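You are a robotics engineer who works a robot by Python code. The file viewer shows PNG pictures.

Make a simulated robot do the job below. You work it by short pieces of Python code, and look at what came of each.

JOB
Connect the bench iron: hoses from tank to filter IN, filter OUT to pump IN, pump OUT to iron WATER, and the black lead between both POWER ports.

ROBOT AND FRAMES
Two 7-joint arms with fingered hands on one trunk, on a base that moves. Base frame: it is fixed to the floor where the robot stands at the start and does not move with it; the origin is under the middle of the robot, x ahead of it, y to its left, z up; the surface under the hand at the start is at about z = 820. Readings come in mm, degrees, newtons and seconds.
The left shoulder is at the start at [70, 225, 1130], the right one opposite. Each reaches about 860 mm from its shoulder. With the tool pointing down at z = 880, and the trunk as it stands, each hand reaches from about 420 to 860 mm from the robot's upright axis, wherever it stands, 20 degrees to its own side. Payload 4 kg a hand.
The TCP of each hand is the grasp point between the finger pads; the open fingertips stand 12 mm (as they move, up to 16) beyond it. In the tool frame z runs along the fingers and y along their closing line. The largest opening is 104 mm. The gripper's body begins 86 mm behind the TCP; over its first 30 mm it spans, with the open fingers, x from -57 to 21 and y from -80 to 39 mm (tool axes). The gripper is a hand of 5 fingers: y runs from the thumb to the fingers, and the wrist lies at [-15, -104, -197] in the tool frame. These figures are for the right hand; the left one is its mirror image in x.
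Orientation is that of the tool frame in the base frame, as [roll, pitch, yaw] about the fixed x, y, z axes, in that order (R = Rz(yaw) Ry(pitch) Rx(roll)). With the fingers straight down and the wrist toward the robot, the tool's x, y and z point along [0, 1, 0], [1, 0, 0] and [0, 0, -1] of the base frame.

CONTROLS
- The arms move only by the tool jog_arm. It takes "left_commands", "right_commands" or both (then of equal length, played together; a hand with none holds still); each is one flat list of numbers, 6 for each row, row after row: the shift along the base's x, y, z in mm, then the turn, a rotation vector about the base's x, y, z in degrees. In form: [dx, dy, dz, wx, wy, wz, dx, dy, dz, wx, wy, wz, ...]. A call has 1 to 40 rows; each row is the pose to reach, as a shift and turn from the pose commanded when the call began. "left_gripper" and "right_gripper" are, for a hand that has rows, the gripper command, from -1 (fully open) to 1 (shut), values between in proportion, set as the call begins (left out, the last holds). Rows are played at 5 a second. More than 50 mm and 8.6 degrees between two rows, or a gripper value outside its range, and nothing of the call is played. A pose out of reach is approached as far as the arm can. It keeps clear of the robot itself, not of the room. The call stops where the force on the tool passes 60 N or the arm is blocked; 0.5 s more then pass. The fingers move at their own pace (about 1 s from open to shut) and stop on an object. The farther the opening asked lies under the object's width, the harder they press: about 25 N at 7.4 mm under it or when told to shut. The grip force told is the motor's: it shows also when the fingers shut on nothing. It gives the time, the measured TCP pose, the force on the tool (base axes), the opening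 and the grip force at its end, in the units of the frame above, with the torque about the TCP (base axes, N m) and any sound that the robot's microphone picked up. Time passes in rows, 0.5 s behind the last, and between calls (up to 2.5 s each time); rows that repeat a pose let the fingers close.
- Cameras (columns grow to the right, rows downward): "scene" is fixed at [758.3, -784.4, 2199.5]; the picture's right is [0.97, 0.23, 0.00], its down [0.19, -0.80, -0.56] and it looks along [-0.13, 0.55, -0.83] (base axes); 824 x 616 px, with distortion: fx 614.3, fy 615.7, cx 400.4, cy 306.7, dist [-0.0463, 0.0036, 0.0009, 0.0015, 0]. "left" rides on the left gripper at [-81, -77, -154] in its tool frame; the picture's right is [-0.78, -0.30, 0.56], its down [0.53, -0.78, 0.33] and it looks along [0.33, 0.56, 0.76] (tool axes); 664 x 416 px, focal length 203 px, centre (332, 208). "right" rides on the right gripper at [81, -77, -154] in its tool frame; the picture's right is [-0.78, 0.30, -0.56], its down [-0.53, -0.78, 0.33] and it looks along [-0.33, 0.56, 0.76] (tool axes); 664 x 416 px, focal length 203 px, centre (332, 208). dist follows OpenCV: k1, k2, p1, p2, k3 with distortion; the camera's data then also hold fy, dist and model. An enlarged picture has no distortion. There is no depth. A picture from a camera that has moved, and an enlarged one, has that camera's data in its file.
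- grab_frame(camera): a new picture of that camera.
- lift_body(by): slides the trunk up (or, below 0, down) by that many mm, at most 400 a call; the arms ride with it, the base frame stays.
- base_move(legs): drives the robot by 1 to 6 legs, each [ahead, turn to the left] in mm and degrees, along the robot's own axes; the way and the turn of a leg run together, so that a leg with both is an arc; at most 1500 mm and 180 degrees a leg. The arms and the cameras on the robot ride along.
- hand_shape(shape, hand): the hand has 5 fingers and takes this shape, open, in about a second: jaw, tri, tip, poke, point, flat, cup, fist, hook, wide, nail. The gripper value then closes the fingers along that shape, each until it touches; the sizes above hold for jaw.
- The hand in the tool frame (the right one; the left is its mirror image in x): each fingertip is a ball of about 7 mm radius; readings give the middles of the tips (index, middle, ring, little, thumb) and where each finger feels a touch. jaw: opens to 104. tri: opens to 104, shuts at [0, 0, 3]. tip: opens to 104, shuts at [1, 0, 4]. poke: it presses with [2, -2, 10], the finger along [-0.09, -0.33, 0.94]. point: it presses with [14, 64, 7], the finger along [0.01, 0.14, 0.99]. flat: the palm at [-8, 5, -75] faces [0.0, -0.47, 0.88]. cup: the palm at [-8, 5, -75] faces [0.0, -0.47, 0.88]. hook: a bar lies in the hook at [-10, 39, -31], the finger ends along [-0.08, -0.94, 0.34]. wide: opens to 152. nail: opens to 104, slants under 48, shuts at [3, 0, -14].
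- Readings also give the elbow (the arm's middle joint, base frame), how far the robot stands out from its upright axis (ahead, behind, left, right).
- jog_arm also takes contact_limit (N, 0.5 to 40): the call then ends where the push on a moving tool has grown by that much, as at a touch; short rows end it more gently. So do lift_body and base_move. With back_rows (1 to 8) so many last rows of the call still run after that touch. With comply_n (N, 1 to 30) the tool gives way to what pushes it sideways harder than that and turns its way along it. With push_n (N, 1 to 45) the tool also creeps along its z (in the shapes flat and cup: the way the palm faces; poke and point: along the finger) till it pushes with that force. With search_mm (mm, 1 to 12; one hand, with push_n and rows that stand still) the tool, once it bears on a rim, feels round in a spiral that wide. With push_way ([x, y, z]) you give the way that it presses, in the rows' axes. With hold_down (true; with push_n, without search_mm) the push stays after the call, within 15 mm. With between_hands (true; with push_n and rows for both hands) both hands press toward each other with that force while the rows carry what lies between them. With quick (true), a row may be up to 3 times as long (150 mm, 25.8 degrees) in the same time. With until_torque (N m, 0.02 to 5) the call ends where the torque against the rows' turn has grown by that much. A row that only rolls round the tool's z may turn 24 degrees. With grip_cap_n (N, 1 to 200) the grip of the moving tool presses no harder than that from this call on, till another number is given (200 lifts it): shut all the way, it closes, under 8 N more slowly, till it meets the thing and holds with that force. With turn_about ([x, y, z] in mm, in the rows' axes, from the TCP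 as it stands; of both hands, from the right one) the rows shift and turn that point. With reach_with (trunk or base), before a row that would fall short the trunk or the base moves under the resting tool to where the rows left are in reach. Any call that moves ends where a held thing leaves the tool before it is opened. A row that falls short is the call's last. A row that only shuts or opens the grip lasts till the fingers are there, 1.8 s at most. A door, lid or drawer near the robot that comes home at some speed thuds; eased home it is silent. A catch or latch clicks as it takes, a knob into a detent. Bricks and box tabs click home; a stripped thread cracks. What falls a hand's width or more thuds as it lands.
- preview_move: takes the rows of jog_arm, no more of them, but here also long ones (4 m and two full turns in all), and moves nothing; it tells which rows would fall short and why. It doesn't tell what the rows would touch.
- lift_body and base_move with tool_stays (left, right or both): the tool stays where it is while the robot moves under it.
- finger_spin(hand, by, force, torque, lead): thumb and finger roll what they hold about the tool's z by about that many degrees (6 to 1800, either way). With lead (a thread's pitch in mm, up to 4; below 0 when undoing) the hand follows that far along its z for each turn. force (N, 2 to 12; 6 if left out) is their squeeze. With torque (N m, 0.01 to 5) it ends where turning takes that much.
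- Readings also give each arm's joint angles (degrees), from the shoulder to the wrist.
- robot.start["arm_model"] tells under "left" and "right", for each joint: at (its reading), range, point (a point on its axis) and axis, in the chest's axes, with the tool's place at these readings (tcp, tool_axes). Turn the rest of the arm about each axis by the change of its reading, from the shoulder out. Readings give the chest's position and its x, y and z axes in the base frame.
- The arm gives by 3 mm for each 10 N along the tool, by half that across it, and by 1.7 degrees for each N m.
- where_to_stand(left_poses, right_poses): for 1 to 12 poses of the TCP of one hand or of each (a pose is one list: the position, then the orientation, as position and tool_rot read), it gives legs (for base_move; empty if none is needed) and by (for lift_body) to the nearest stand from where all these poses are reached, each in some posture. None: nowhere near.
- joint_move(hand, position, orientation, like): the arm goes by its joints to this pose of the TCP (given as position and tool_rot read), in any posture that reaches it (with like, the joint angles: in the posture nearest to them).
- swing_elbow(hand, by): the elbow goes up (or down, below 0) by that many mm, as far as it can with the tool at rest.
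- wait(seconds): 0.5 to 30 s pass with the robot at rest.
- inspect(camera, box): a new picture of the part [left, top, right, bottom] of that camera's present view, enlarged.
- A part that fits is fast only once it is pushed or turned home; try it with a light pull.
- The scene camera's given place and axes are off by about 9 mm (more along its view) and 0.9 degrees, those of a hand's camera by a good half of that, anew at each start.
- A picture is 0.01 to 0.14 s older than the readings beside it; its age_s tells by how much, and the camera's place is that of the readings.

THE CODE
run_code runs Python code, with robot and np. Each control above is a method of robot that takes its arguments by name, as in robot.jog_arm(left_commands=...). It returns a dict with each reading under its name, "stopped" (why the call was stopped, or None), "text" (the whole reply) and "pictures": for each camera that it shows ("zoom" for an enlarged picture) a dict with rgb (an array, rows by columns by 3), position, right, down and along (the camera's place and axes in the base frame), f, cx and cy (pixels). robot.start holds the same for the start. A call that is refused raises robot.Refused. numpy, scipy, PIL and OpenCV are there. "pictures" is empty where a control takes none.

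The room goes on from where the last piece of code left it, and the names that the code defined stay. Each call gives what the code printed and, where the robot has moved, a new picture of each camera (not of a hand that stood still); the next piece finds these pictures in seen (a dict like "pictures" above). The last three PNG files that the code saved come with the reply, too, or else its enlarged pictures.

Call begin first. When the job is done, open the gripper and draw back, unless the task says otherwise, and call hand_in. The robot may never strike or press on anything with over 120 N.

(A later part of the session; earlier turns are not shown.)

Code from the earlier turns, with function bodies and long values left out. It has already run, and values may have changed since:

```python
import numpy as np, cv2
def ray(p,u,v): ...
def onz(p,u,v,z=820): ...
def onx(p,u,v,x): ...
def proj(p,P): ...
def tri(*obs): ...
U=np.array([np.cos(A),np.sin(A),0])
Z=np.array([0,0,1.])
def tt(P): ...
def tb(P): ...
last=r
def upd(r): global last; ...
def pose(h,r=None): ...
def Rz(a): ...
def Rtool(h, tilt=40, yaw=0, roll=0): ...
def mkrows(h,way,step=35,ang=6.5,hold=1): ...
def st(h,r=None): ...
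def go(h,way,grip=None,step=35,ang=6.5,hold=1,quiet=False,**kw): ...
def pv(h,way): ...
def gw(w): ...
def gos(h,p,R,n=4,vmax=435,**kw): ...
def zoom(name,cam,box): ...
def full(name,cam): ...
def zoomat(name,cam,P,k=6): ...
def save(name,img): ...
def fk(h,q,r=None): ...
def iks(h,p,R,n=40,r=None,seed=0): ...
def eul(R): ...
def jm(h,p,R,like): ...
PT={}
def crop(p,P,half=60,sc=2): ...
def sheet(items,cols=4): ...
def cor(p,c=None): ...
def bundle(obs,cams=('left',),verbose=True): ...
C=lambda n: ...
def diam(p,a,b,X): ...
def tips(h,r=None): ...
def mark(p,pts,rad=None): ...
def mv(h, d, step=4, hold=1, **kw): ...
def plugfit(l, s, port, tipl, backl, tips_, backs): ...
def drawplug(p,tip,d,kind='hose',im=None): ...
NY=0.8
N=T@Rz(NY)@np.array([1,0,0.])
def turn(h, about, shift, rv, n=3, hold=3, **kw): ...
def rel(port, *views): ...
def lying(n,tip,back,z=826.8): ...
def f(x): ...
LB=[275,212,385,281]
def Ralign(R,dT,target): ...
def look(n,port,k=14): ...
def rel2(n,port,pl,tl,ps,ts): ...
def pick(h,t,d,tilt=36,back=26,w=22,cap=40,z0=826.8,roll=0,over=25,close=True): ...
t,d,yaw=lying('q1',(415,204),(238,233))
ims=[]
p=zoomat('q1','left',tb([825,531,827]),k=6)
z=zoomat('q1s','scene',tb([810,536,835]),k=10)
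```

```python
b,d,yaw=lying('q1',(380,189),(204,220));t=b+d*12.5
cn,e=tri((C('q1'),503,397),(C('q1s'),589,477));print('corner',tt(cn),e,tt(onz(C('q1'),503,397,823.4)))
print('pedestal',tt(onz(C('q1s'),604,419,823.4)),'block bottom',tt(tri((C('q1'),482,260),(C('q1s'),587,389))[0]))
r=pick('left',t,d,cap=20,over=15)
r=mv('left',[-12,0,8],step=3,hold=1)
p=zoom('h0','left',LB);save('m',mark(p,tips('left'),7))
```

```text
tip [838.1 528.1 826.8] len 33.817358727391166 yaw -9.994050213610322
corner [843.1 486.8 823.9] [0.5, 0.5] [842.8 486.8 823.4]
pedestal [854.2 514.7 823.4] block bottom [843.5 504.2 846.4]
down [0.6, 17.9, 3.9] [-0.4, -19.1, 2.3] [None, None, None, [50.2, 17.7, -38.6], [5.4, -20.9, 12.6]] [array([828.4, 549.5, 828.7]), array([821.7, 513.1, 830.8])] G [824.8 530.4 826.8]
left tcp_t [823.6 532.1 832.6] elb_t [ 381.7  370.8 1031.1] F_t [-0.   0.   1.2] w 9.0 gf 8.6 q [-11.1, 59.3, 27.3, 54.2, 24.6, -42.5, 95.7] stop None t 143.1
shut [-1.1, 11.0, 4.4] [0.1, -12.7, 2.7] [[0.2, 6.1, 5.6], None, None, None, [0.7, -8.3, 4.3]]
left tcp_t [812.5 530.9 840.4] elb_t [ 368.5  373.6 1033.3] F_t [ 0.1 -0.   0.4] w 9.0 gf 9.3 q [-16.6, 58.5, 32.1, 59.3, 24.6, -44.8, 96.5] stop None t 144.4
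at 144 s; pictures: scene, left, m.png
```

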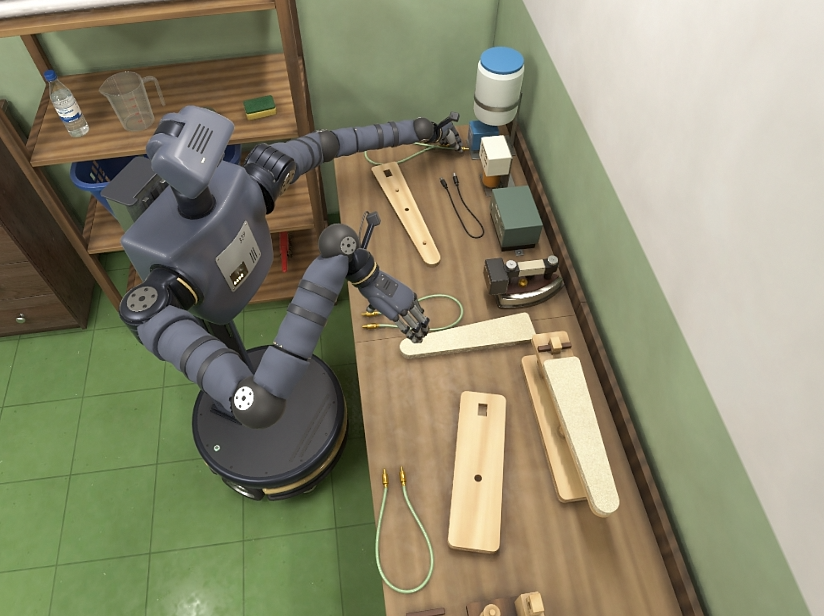

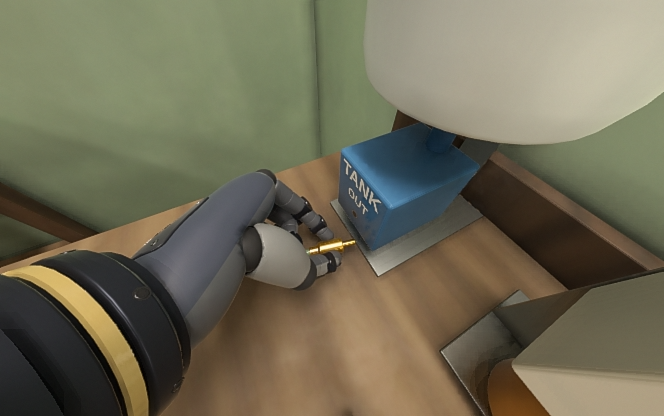

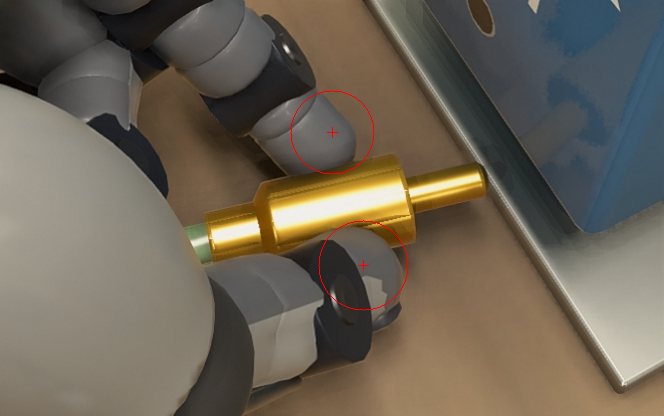

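```python
R=Rtool('left',36,23);off=np.array([-0.5,-0.8,3.6])
r=go('left',[(tb([820,495,842])-R@off,R),(tb([843,491.5,839])-R@off,R)],step=6,ang=4,hold=2)
print([tt(x) for x in tips('left')])
p=zoom('h0','left',LB);save('m',mark(p,tips('left'),7))
z=zoomat('h0s','scene',tb([835,470,900]),k=6);save('m2',z['rgb'])
```

```text
left tcp_t [839.8 491.3 841. ] elb_t [ 453.8  296.1 1011.5] F_t [0.1 0.8 0.1] w 8.9 gf 9.3 q [19.3, 52.6, 11.5, 49.0, -6.0, -72.8, 127.0] stop None t 147.5
[array([838.7, 502.8, 838.1]), array([847.6, 480.4, 838.6])]
at 148 s; pictures: scene, left, m.png, m2.png
```

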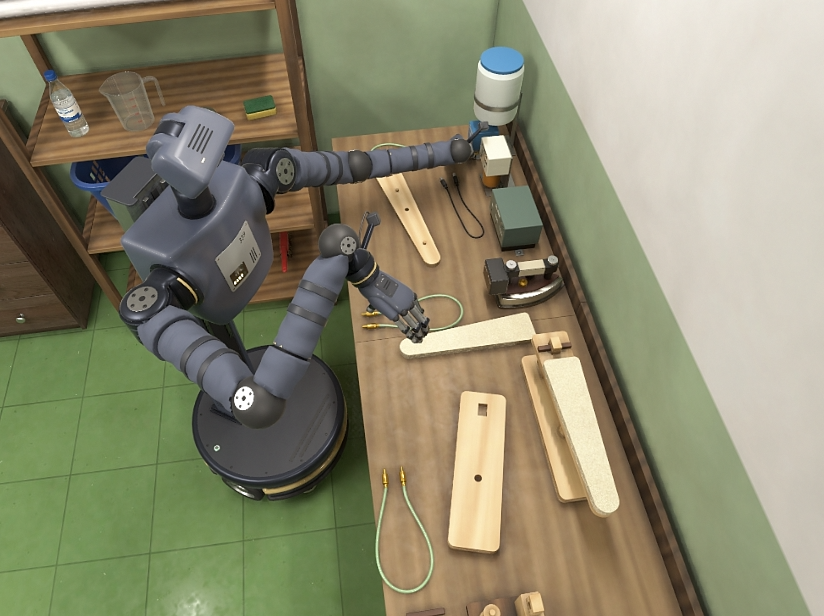

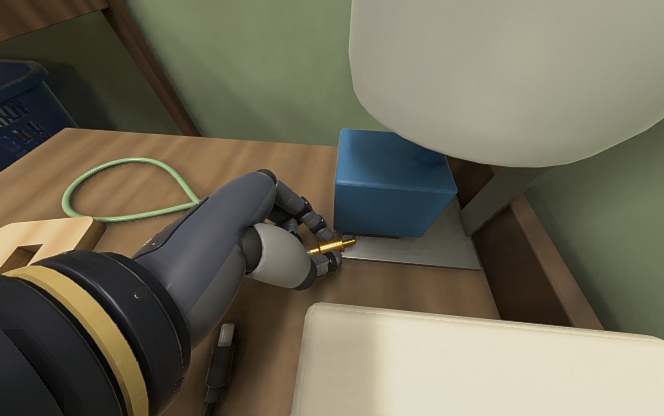

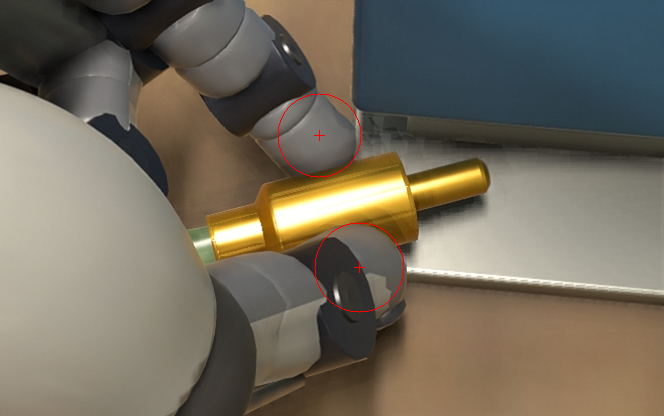

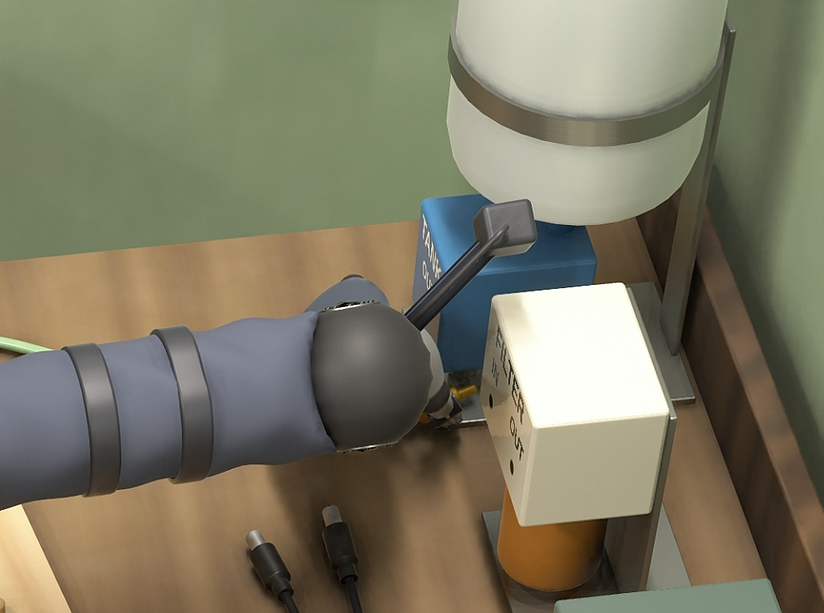

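```python
def rep(h='left'):
    r=last;print('   tips',r[h+'_fingertips'][0],r[h+'_fingertips'][4],'touch',[(i,x) for i,x in enumerate(r.get(h+'_touch') or []) if x is not None],'z',[round(tt(x)[2],1) for x in tips(h)])
r=mv('left',[0,0,-6],step=0.6,contact_limit=1.2,hold=2);rep()
r=mv('left',[0,0,0],hold=4,grip=1,grip_cap_n=5);rep()
ims=[(zoom('tmp','left',LB)['rgb'][60:350,180:560],'0')]
for i in range(4):
    r=mv('left',[0,0,-1],step=0.5,hold=3);rep()
    ims.append((zoom('tmp','left',LB)['rgb'][60:350,180:560],str(i+1)))
    if r['stopped']:break
save('m',sheet(ims,3))
```

```text
left tcp_t [838.  491.7 838.2] elb_t [ 457.2  294.9 1011.9] F_t [0.4 0.2 0.1] w 9.3 gf 9.2 q [19.6, 52.4, 11.4, 48.1, -6.3, -72.1, 127.2] stop stopped in row 9 (left hand): the force on the tool changed by as much as was asked; the commanded pose now lies on the row's line, as far along as the tool got t 149.9
   tips [-1.2, 9.3, 3.9] [-1.0, -13.0, 3.7] touch [(0, [-1.0, 6.3, 5.3]), (4, [-0.2, -8.2, 3.6])] z [np.float64(835.8), np.float64(835.8)]
left tcp_t [838.  491.9 838.7] elb_t [ 457.2  294.9 1011.9] F_t [-0.3  0.1  0.9] w 7.9 gf 2.8 q [19.6, 52.4, 11.4, 48.2, -6.3, -72.1, 127.2] stop None t 151.1
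   tips [-1.1, 11.7, 5.8] [-0.2, -13.8, 3.2] touch [(0, [0.0, 5.8, 6.3]), (4, [0.7, -7.9, 5.3])] z [np.float64(834.7), np.float64(836.2)]
left tcp_t [837.8 491.8 838.1] elb_t [ 457.2  294.9 1011.9] F_t [-0.3  0.5  2.2] w 10.0 gf 5.2 q [19.5, 52.4, 11.4, 48.2, -6.3, -72.1, 127.3] stop None t 152.6
   tips [-1.1, 10.6, 4.2] [-1.1, -13.7, 2.9] touch [(0, [0.3, 6.2, 4.2]), (4, [0.1, -9.5, 5.2])] z [np.float64(835.4), np.float64(836.4)]
left tcp_t [837.5 491.7 838. ] elb_t [ 457.2  294.9 1011.9] F_t [-0.2  0.4  2.7] w 10.0 gf 5.0 q [19.4, 52.4, 11.4, 48.2, -6.3, -72.0, 127.3] stop None t 153.7
   tips [-1.1, 10.6, 4.2] [-1.1, -13.7, 2.9] touch [(0, [0.3, 6.1, 4.3]), (4, [-0.4, -9.2, 4.7])] z [np.float64(835.3), np.float64(836.3)]
left tcp_t [838.1 491.8 837.7] elb_t [ 458.   294.9 1012.3] F_t [-0.5  0.1  4.2] w 9.6 gf 5.0 q [19.8, 52.3, 11.2, 47.8, -6.5, -71.8, 127.4] stop None t 154.8
   tips [-1.1, 10.6, 4.2] [-1.1, -13.7, 2.9] touch [(0, [0.4, 5.7, 5.6]), (4, [0.3, -9.3, 4.9])] z [np.float64(835.0), np.float64(836.0)]
left tcp_t [837.5 491.3 837.3] elb_t [ 458.   294.9 1012.3] F_t [-0.7  0.   5.5] w 9.7 gf 5.0 q [19.8, 52.3, 11.2, 47.6, -6.6, -71.6, 127.4] stop None t 155.9
   tips [-1.1, 10.6, 4.2] [-0.2, -14.0, 3.2] touch [(0, [1.3, 6.1, 3.5]), (4, [0.7, -8.8, 4.5])] z [np.float64(834.6), np.float64(834.8)]
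at 156 s; pictures: scene, left, m.png
```

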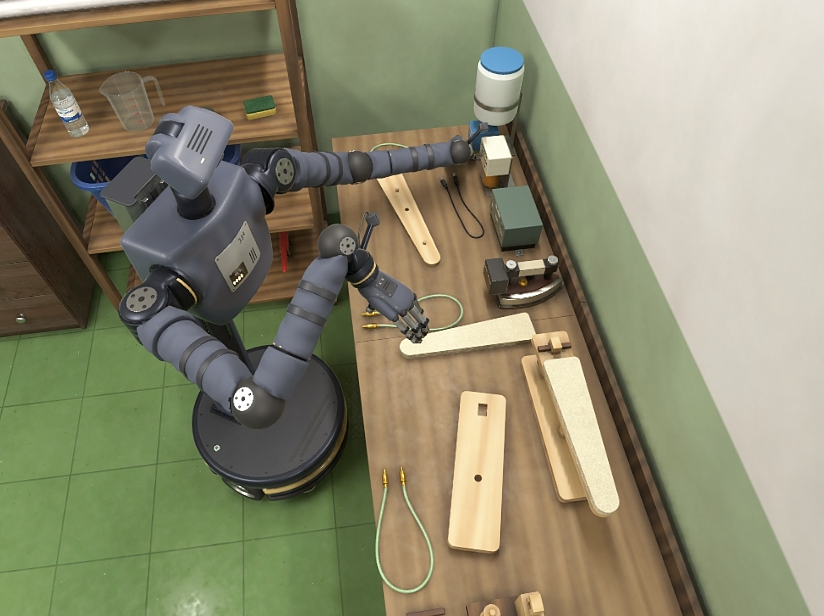

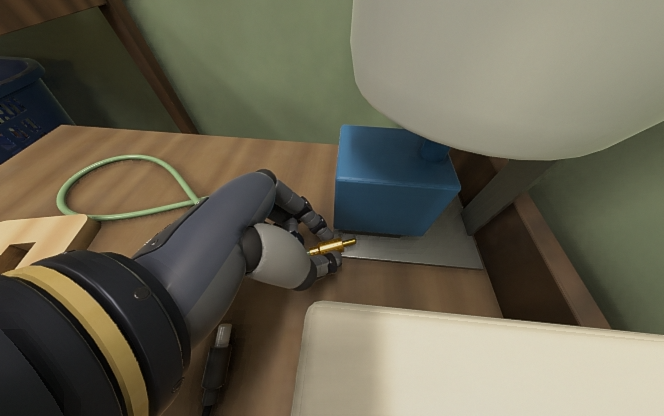

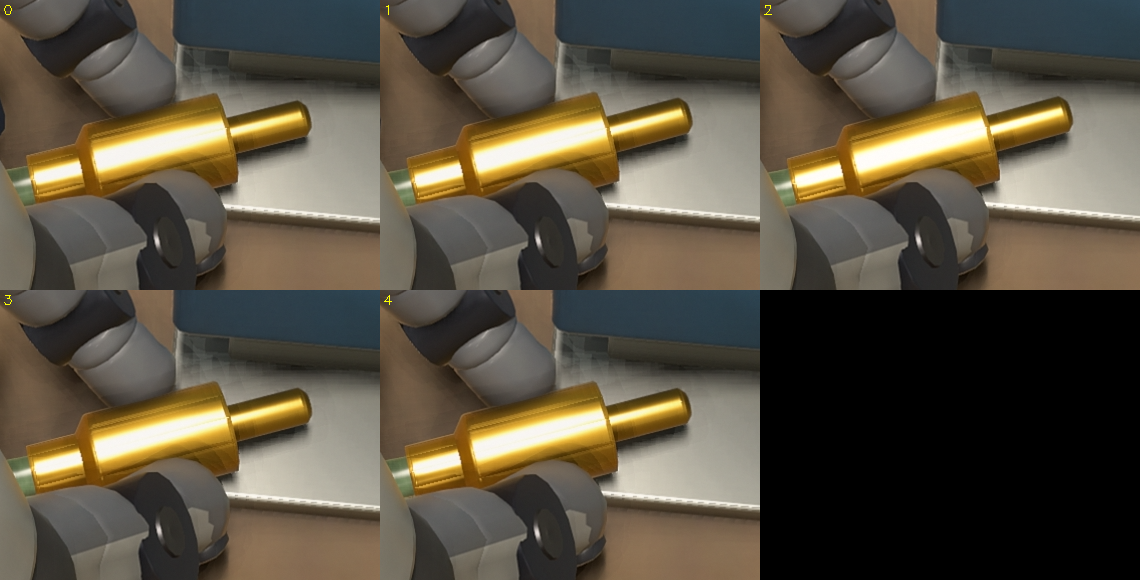

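```python
r=mv('left',[0,0,0],hold=5,grip=1,grip_cap_n=1.5);rep()
ims=[(zoom('tmp','left',LB)['rgb'][60:350,180:560],'0')]
for i in range(2):
    if np.mean(tips('left'),0)[2]<831.3: break
    r=mv('left',[0,0,-1],step=0.5,hold=3);rep()
    ims.append((zoom('tmp','left',LB)['rgb'][60:350,180:560],str(i+1)))
    if r['stopped']:break
save('m',sheet(ims,3))
```

```text
left tcp_t [840.3 491.  834.4] elb_t [ 456.4  293.1 1011.1] F_t [-0.3  0.2  2.4] w 9.5 gf 1.4 q [20.0, 52.2, 11.1, 47.3, -6.6, -71.5, 127.5] stop None t 157.6
   tips [-1.1, 10.6, 4.2] [0.0, -14.5, 3.5] touch [(0, [-0.4, 6.1, 4.1]), (4, [-0.3, -8.9, 4.2])] z [np.float64(831.7), np.float64(831.6)]
left tcp_t [838.5 493.  833.8] elb_t [ 457.5  294.  1013.9] F_t [-0.5 -0.2  1.2] w 8.9 gf 1.6 q [20.1, 52.1, 11.0, 47.1, -6.7, -71.3, 127.5] stop None t 158.6
   tips [-1.1, 10.6, 4.2] [0.0, -14.5, 3.5] touch [(0, [-1.4, 6.9, 4.4]), (4, [-1.2, -8.3, 3.8])] z [np.float64(831.1), np.float64(831.0)]
at 159 s; pictures: scene, left, m.png
```

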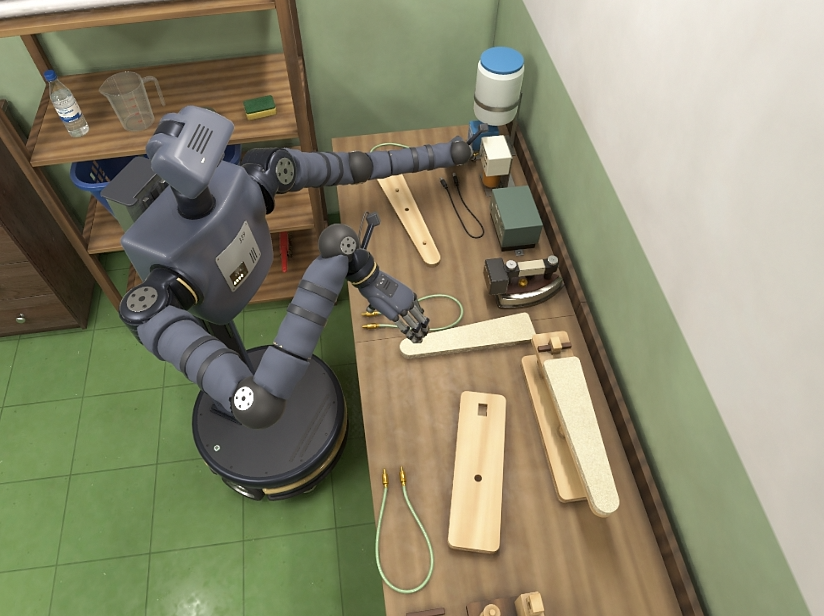

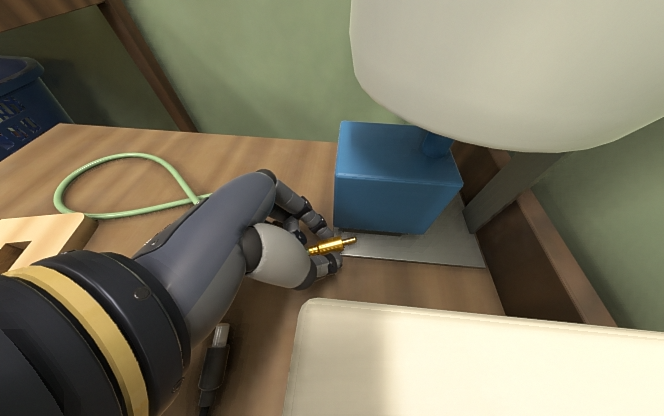

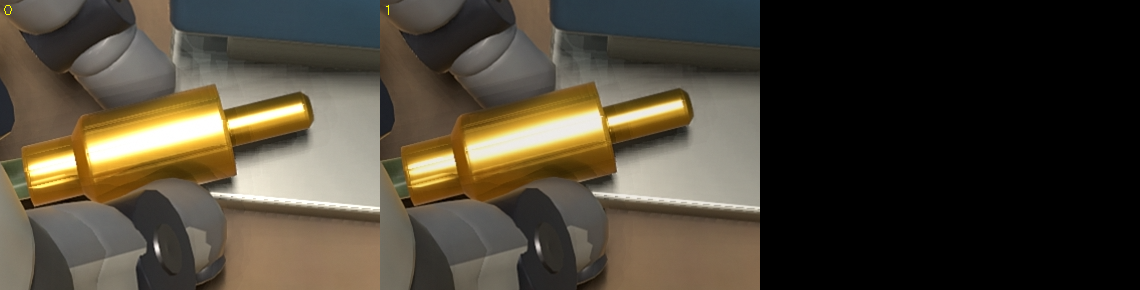

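```python
r=mv('left',[0,0,0],hold=6,grip=1,grip_cap_n=200);rep()
p=zoom('h0','left',LB);save('m0',p['rgb'])
r=mv('left',[0,0,4],step=1.5,hold=1);rep()
r=go('left',[(tb([815,490,840]),None),(tb([795,520,868]),Rtool('left',36,NY))],step=8,ang=5,hold=2);rep()
p=zoom('h1','left',LB);save('m',p['rgb'])
z=zoomat('h1s','scene',tb([815,525,865]),k=14);save('m2',z['rgb'])
```

```text
left tcp_t [838.4 492.9 833.5] elb_t [ 454.8  294.2 1010.6] F_t [-0.9  0.1  1.1] w 9.4 gf 11.3 q [20.0, 52.1, 11.0, 47.1, -6.7, -71.4, 127.6] stop None t 160.2
   tips [-1.1, 10.6, 4.2] [-0.1, -12.9, 2.8] touch [(0, [-0.6, 6.7, 3.8]), (4, [-0.5, -8.2, 1.8])] z [np.float64(830.8), np.float64(831.3)]
left tcp_t [839.3 491.  837.7] elb_t [ 457.7  294.3 1011.7] F_t [-0.2  0.2  0.5] w 9.4 gf 11.7 q [20.0, 52.3, 11.2, 47.7, -6.6, -71.9, 127.2] stop None t 161.1
   tips [-1.1, 10.6, 4.2] [-0.1, -12.9, 2.8] touch [(0, [-1.5, 6.9, 2.8]), (4, [-1.0, -7.7, 2.0])] z [np.float64(835.0), np.float64(835.5)]
left tcp_t [795.3 521.  867.1] elb_t [ 359.7  366.8 1017.4] F_t [ 0.  -0.1  0.3] w 10.3 gf 10.8 q [-16.1, 55.4, 36.2, 70.1, 13.0, -61.1, 108.3] stop None t 163.7
   tips [-1.1, 10.6, 4.2] [-2.2, -13.1, 3.0] touch [(0, [-0.4, 6.5, 2.5]), (4, [-2.3, -8.3, 2.3])] z [np.float64(864.3), np.float64(866.0)]
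at 165 s; pictures: scene, left, m0.png, m.png, m2.png
```

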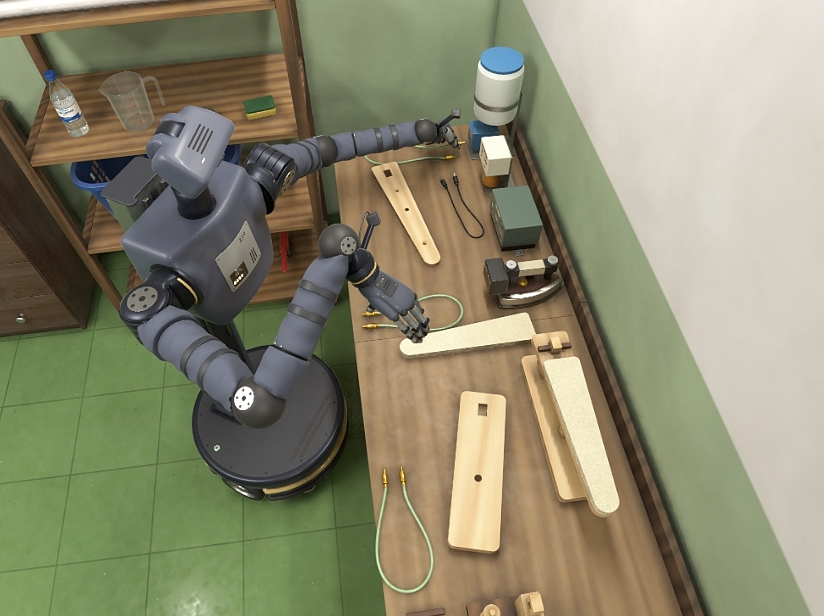

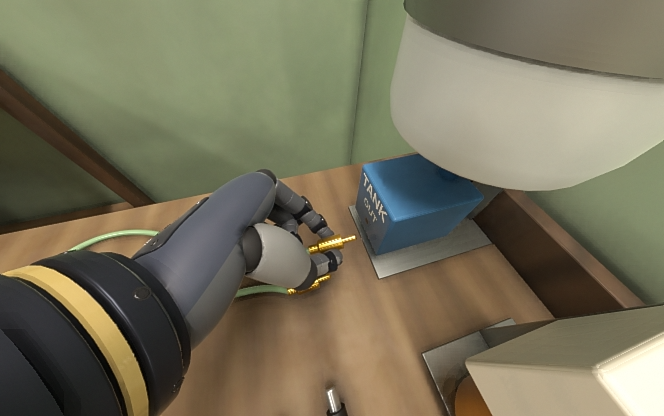

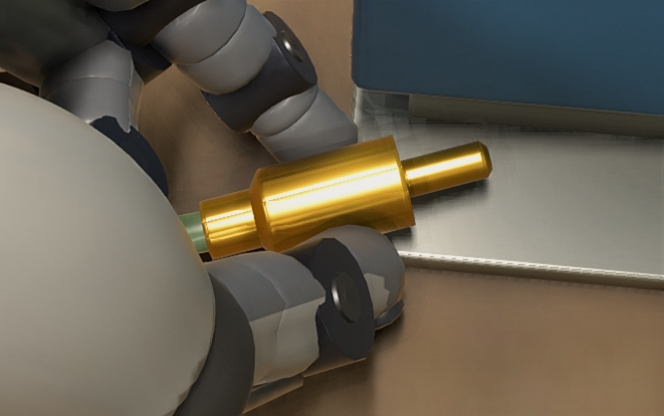

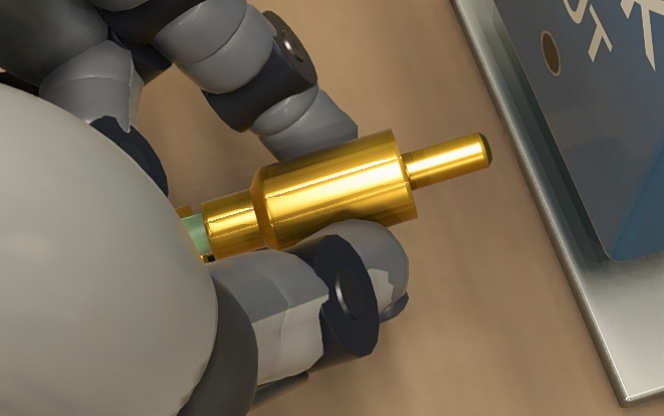

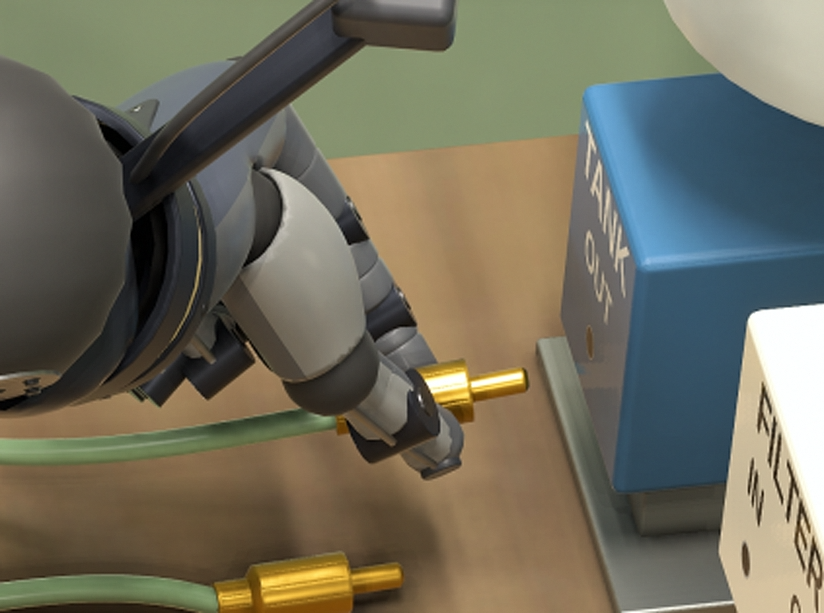

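```python
def relp(port,views):
    o=[]
    for n,pp,tp in views:
        q=C(n);e=proj(q,port)-np.array(pp);o.append((q,*(np.array(tp)+e)))
    return tri(*o)
def plugpose(n,port,pl,tl,bl,ps,ts,bs):
    t,e1=relp(port,[(n,pl,tl),(n+'s',ps,ts)]);b,e2=relp(port,[(n,pl,bl),(n+'s',ps,bs)])
    d=tt(t-b);L=np.linalg.norm(d);yaw=np.degrees(np.arctan2(d[1],d[0]));pitch=np.degrees(np.arcsin(d[2]/L))
    print('tip-port',tt(t-port),e1,e2,'len %.1f yaw %.1f pitch %.1f'%(L,yaw,pitch));return t,yaw,pitch
t,yaw,pitch=plugpose('h1',PT['tank'],(551.5,53),(487,149),(207,229),(590,342),(527,378),(338,416))
print(tt(t),[tt(x) for x in tips('left')])
r=turn('left',t,tt(PT['tank']-N*7-t),[0,pitch,NY-yaw],n=5)
p=zoom('h1','left',LB);save('m',p['rgb'])
z=zoomat('h1s','scene',PT['tank']-U*20,k=14);save('m2',z['rgb'])
```

```text
tip-port [-18.9 -17.5   6.1] [0.0, 0.0] [0.8, 0.8] len 45.6 yaw -1.4 pitch 8.7
[823.  519.2 870.1] [array([798.5, 531.7, 864.3]), array([799.2, 508. , 866. ])]
left tcp_t [805.9 536.9 865.1] elb_t [ 403.5  361.1 1044.8] F_t [-0.2 -0.1 -0.6] w 10.3 gf 11.4 q [-4.2, 61.8, 25.2, 57.3, 17.0, -64.8, 102.3] stop None t 166.3
at 166 s; pictures: scene, left, m.png, m2.png
```

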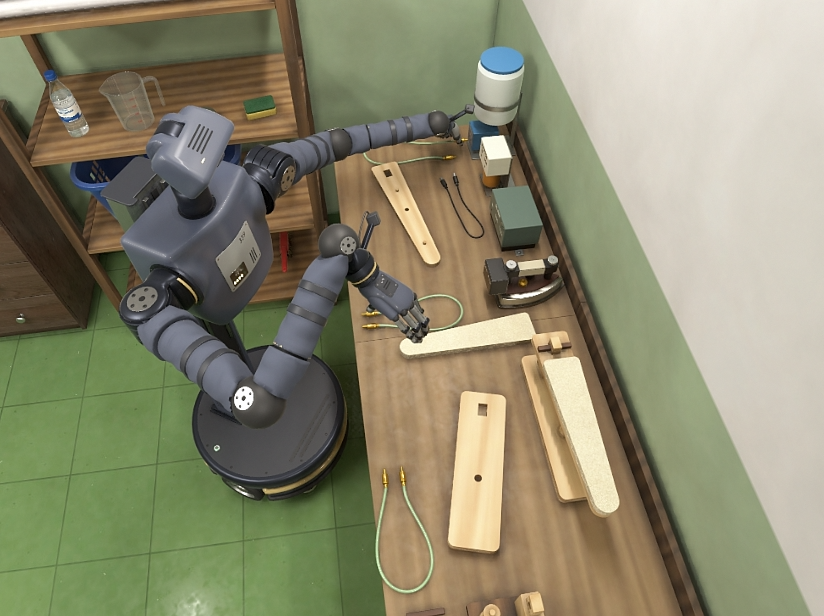

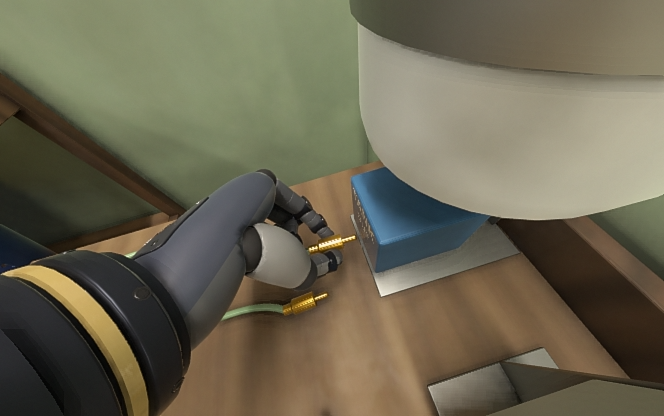

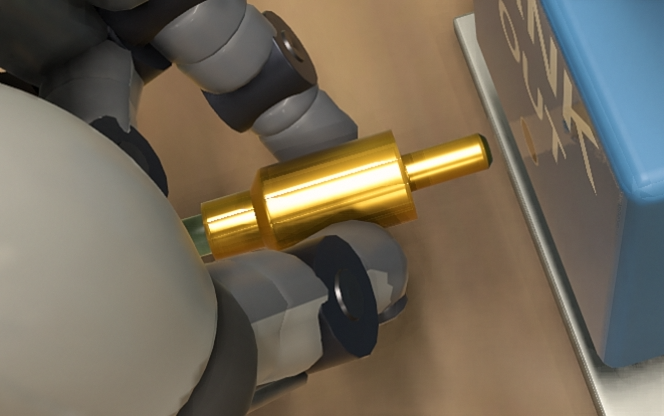

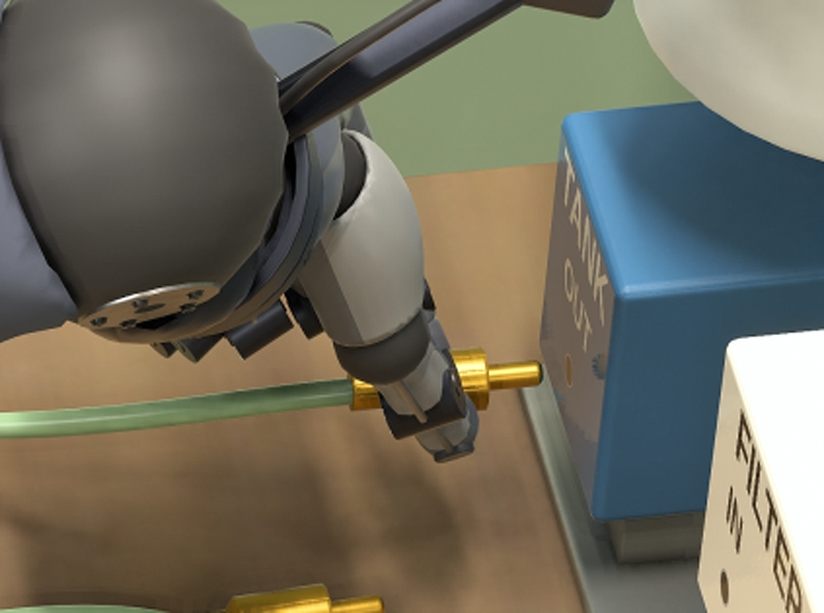

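```python
t,yaw,pitch=plugpose('h1',PT['tank'],(528.5,141),(487.5,150),(207,229),(569,371),(543,372.5),(353,393))
d=tt(t-PT['tank'])
r=mv('left',[-d[0]-1.8,-d[1],-d[2]],step=1.5,hold=3)
look('h2',PT['tank'])
```

```text
tip-port [-6.4  0.4 -0. ] [0.3, 0.3] [0.7, 0.7] len 45.9 yaw 0.2 pitch 0.5
left tcp_t [812.4 538.4 864.4] elb_t [ 409.6  359.5 1045.5] F_t [ 0.2  0.1 -0.4] w 8.9 gf 11.3 q [-2.2, 62.1, 23.6, 55.8, 16.8, -64.3, 102.0] stop None t 168.2
at 168 s; pictures: scene, left, m.png, m2.png
```

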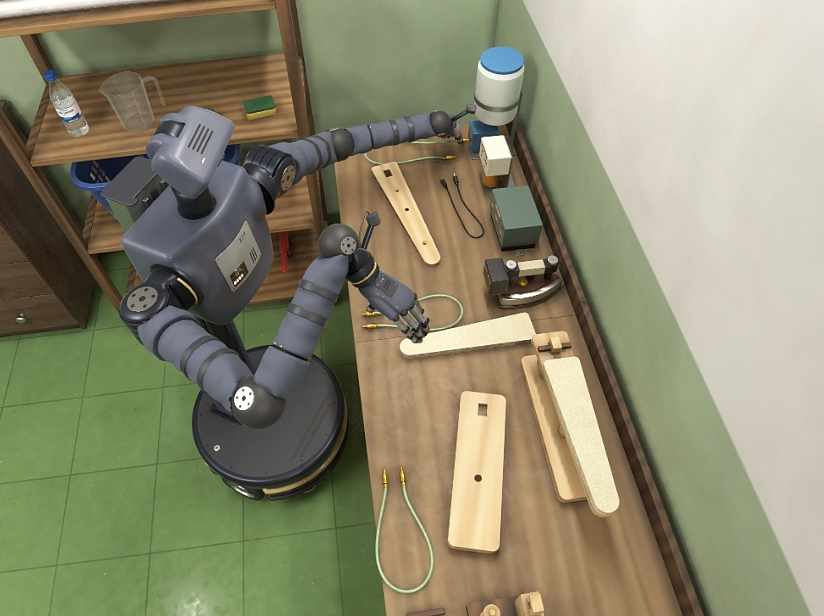

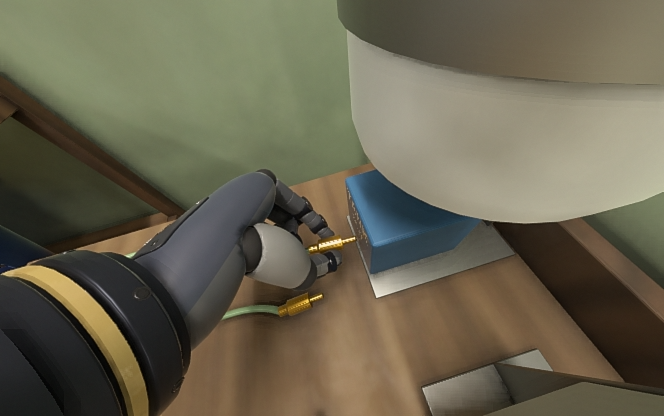

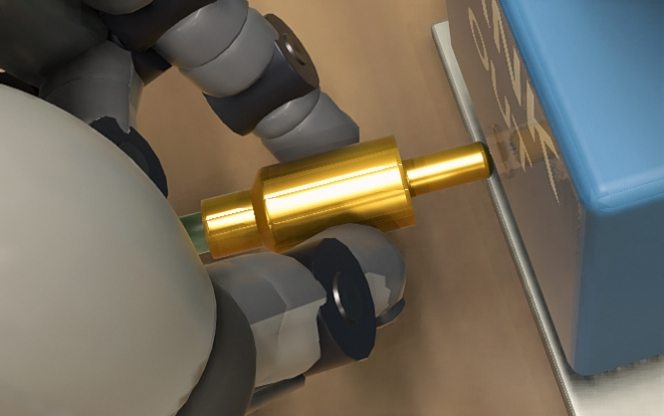

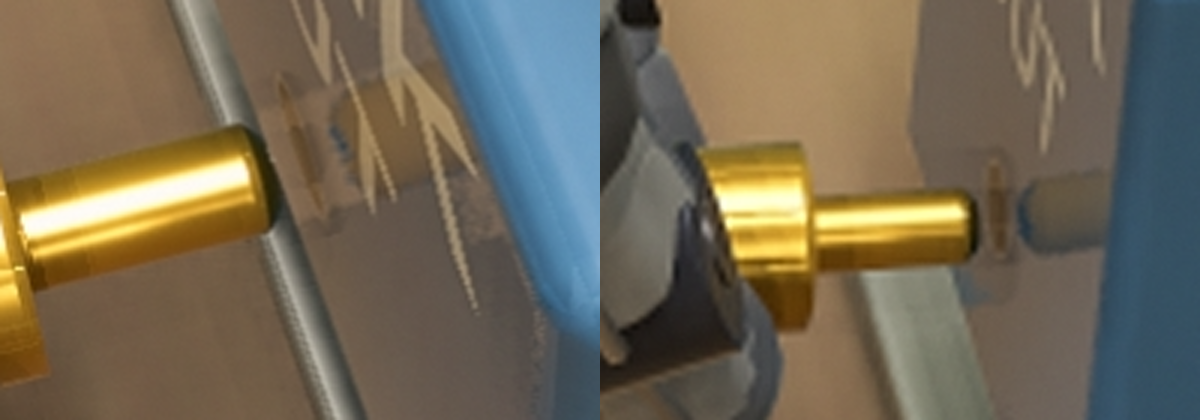

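```python
d=rel2('h2',PT['tank'],(303,145),(267,176),(998,208),(977,225));rep()
t=PT['tank']+tb(d)
r=turn('left',t,[0.3,-d[1],-d[2]],[0,-1,2],n=3);rep()
look('h3',PT['tank'])
```

```text
tip-port [-2.1 -0.9 -0.7] [0.2, 0.2]
   tips [-1.1, 10.6, 4.2] [-1.6, -13.5, 3.4] touch [(0, [-1.0, 6.7, 4.0]), (4, [-1.6, -7.8, 2.9])] z [np.float64(861.3), np.float64(862.0)]
left tcp_t [812.5 536.6 865.2] elb_t [ 414.4  357.7 1042.4] F_t [-0.3 -0.3 -0.1] w 8.7 gf 11.0 q [-0.9, 61.7, 22.9, 55.6, 15.3, -65.3, 104.6] stop None t 169.4
   tips [-1.1, 10.6, 4.2] [-1.6, -13.5, 3.4] touch [(0, [-1.3, 7.3, 4.2]), (4, [-2.0, -8.2, 1.8])] z [np.float64(862.1), np.float64(862.9)]
at 169 s; pictures: scene, m.png, m2.png
```

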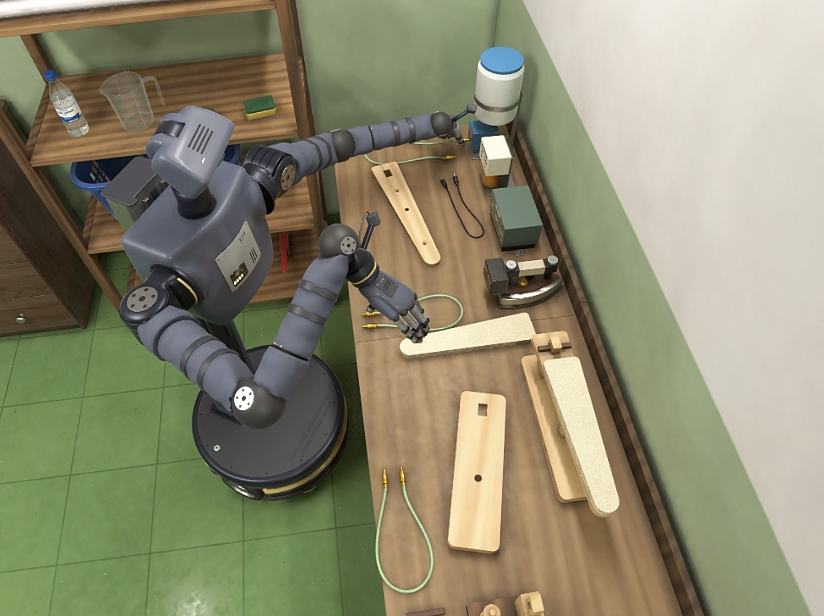

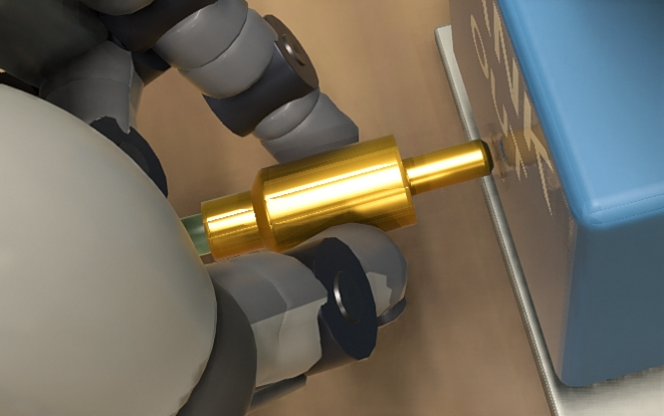

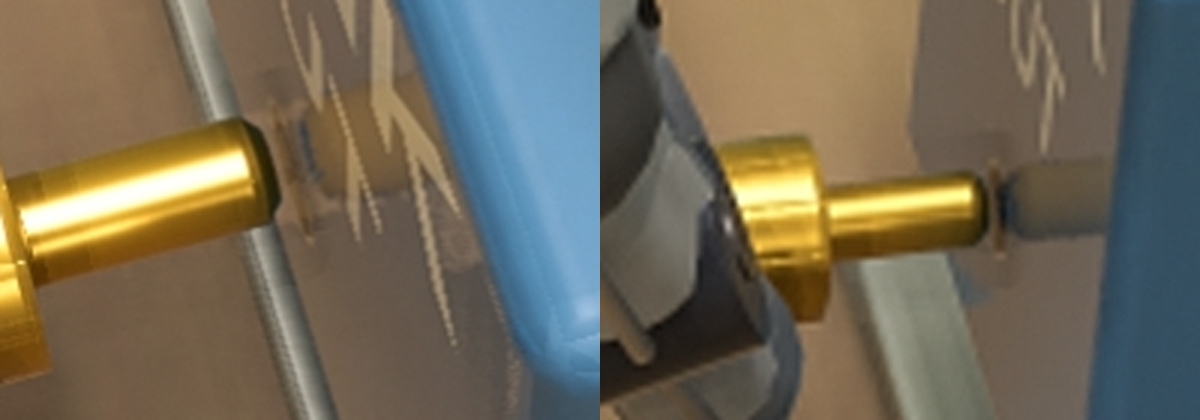

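```python
def Ft(h='left'): return tt(last.get(h+'_mean force',last[h+'_contact_force']))
def creep(n,Fmax=5,step=1.0,h='left',Nv=None,show=True):
    ims=[];Nv=N if Nv is None else Nv;p0=pose(h)[0];w0=last[h+'_gripper_width']
    for i in range(n):
        r=mv(h,tt(Nv)*step,step=0.5,hold=2,quiet=True);F=Ft(h)
        snd=[l for l in r['text'].splitlines() if 'sound' in l or 'hear' in l or 'click' in l]
        print(i,tt(pose(h)[0]-p0),'F',F,'w',r[h+'_gripper_width'],'gf',r[h+'_finger_force'],[x for x in r.get(h+'_touch') or [] if x],r['stopped'] or '',snd or '')
        if show: ims.append((zoom('tmp',h,LB)['rgb'][70:320,180:560],'%d F%.1f'%(i,F[0])))
        if r['stopped'] or F[0]<-Fmax or np.linalg.norm(F[1:])>3.5 or abs(r[h+'_gripper_width']-w0)>2.5: break
    if show: save('m0',sheet(ims[-6:],3))
r=mv('left',[0,-0.3,0],hold=0,quiet=True)
creep(10)
look('h4',PT['tank'])
```

```text
0 [ 1.3  0.5 -0.8] F [-0.5 -0.4 -0.4] w 8.7 gf 11.0 [[-1.3, 6.1, 4.2], [-2.4, -8.2, 1.9]]  
1 [ 2.9  0.  -0.8] F [-0.  -0.2  0. ] w 8.7 gf 10.9 [[-1.7, 6.4, 3.8], [-1.8, -7.7, 2.5]]  
2 [ 3.   0.1 -0.5] F [-0.4  0.   0. ] w 8.7 gf 11.0 [[-0.6, 6.4, 3.8], [-1.4, -8.7, 2.1]]  
3 [ 3.2  1.3 -0.4] F [-0.4  0.4  0.1] w 7.7 gf 11.2 [[-2.0, 5.2, 4.3], [-2.0, -9.6, 3.7]]  
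4 [ 5.2 -0.1 -0.8] F [ 0.   0.6 -0.3] w 8.2 gf 11.4 [[-1.9, 5.8, 3.5], [-1.2, -8.7, 2.8]]  
5 [ 6.4  1.  -0.7] F [-1.4  0.9 -0.7] w 8.3 gf 11.1 [[-2.1, 5.6, 4.0], [-2.2, -8.2, 2.3]]  
6 [6.6 0.  0.1] F [-2.6 -0.  -0.6] w 7.6 gf 10.8 [[-1.7, 6.6, 3.1], [-0.8, -8.2, 1.7]]  
7 [ 9.  -1.2 -0.6] F [-2.6 -1.  -0.3] w 8.1 gf 24.6 [[-1.5, 5.9, 2.8], [-2.0, -8.5, 2.4]]  
8 [ 9.2  1.  -0.4] F [-3.2 -1.8 -0.1] w 7.6 gf 25.1 [[-0.9, 6.0, 3.2], [-1.1, -7.8, 2.7]]  
9 [9.4 1.5 0. ] F [-3.7 -1.7 -0.1] w 7.5 gf 25.2 [[-1.1, 6.3, 3.3], [-1.0, -8.7, 2.8]]
at 180 s; pictures: scene, left, m0.png, m.png, m2.png
```

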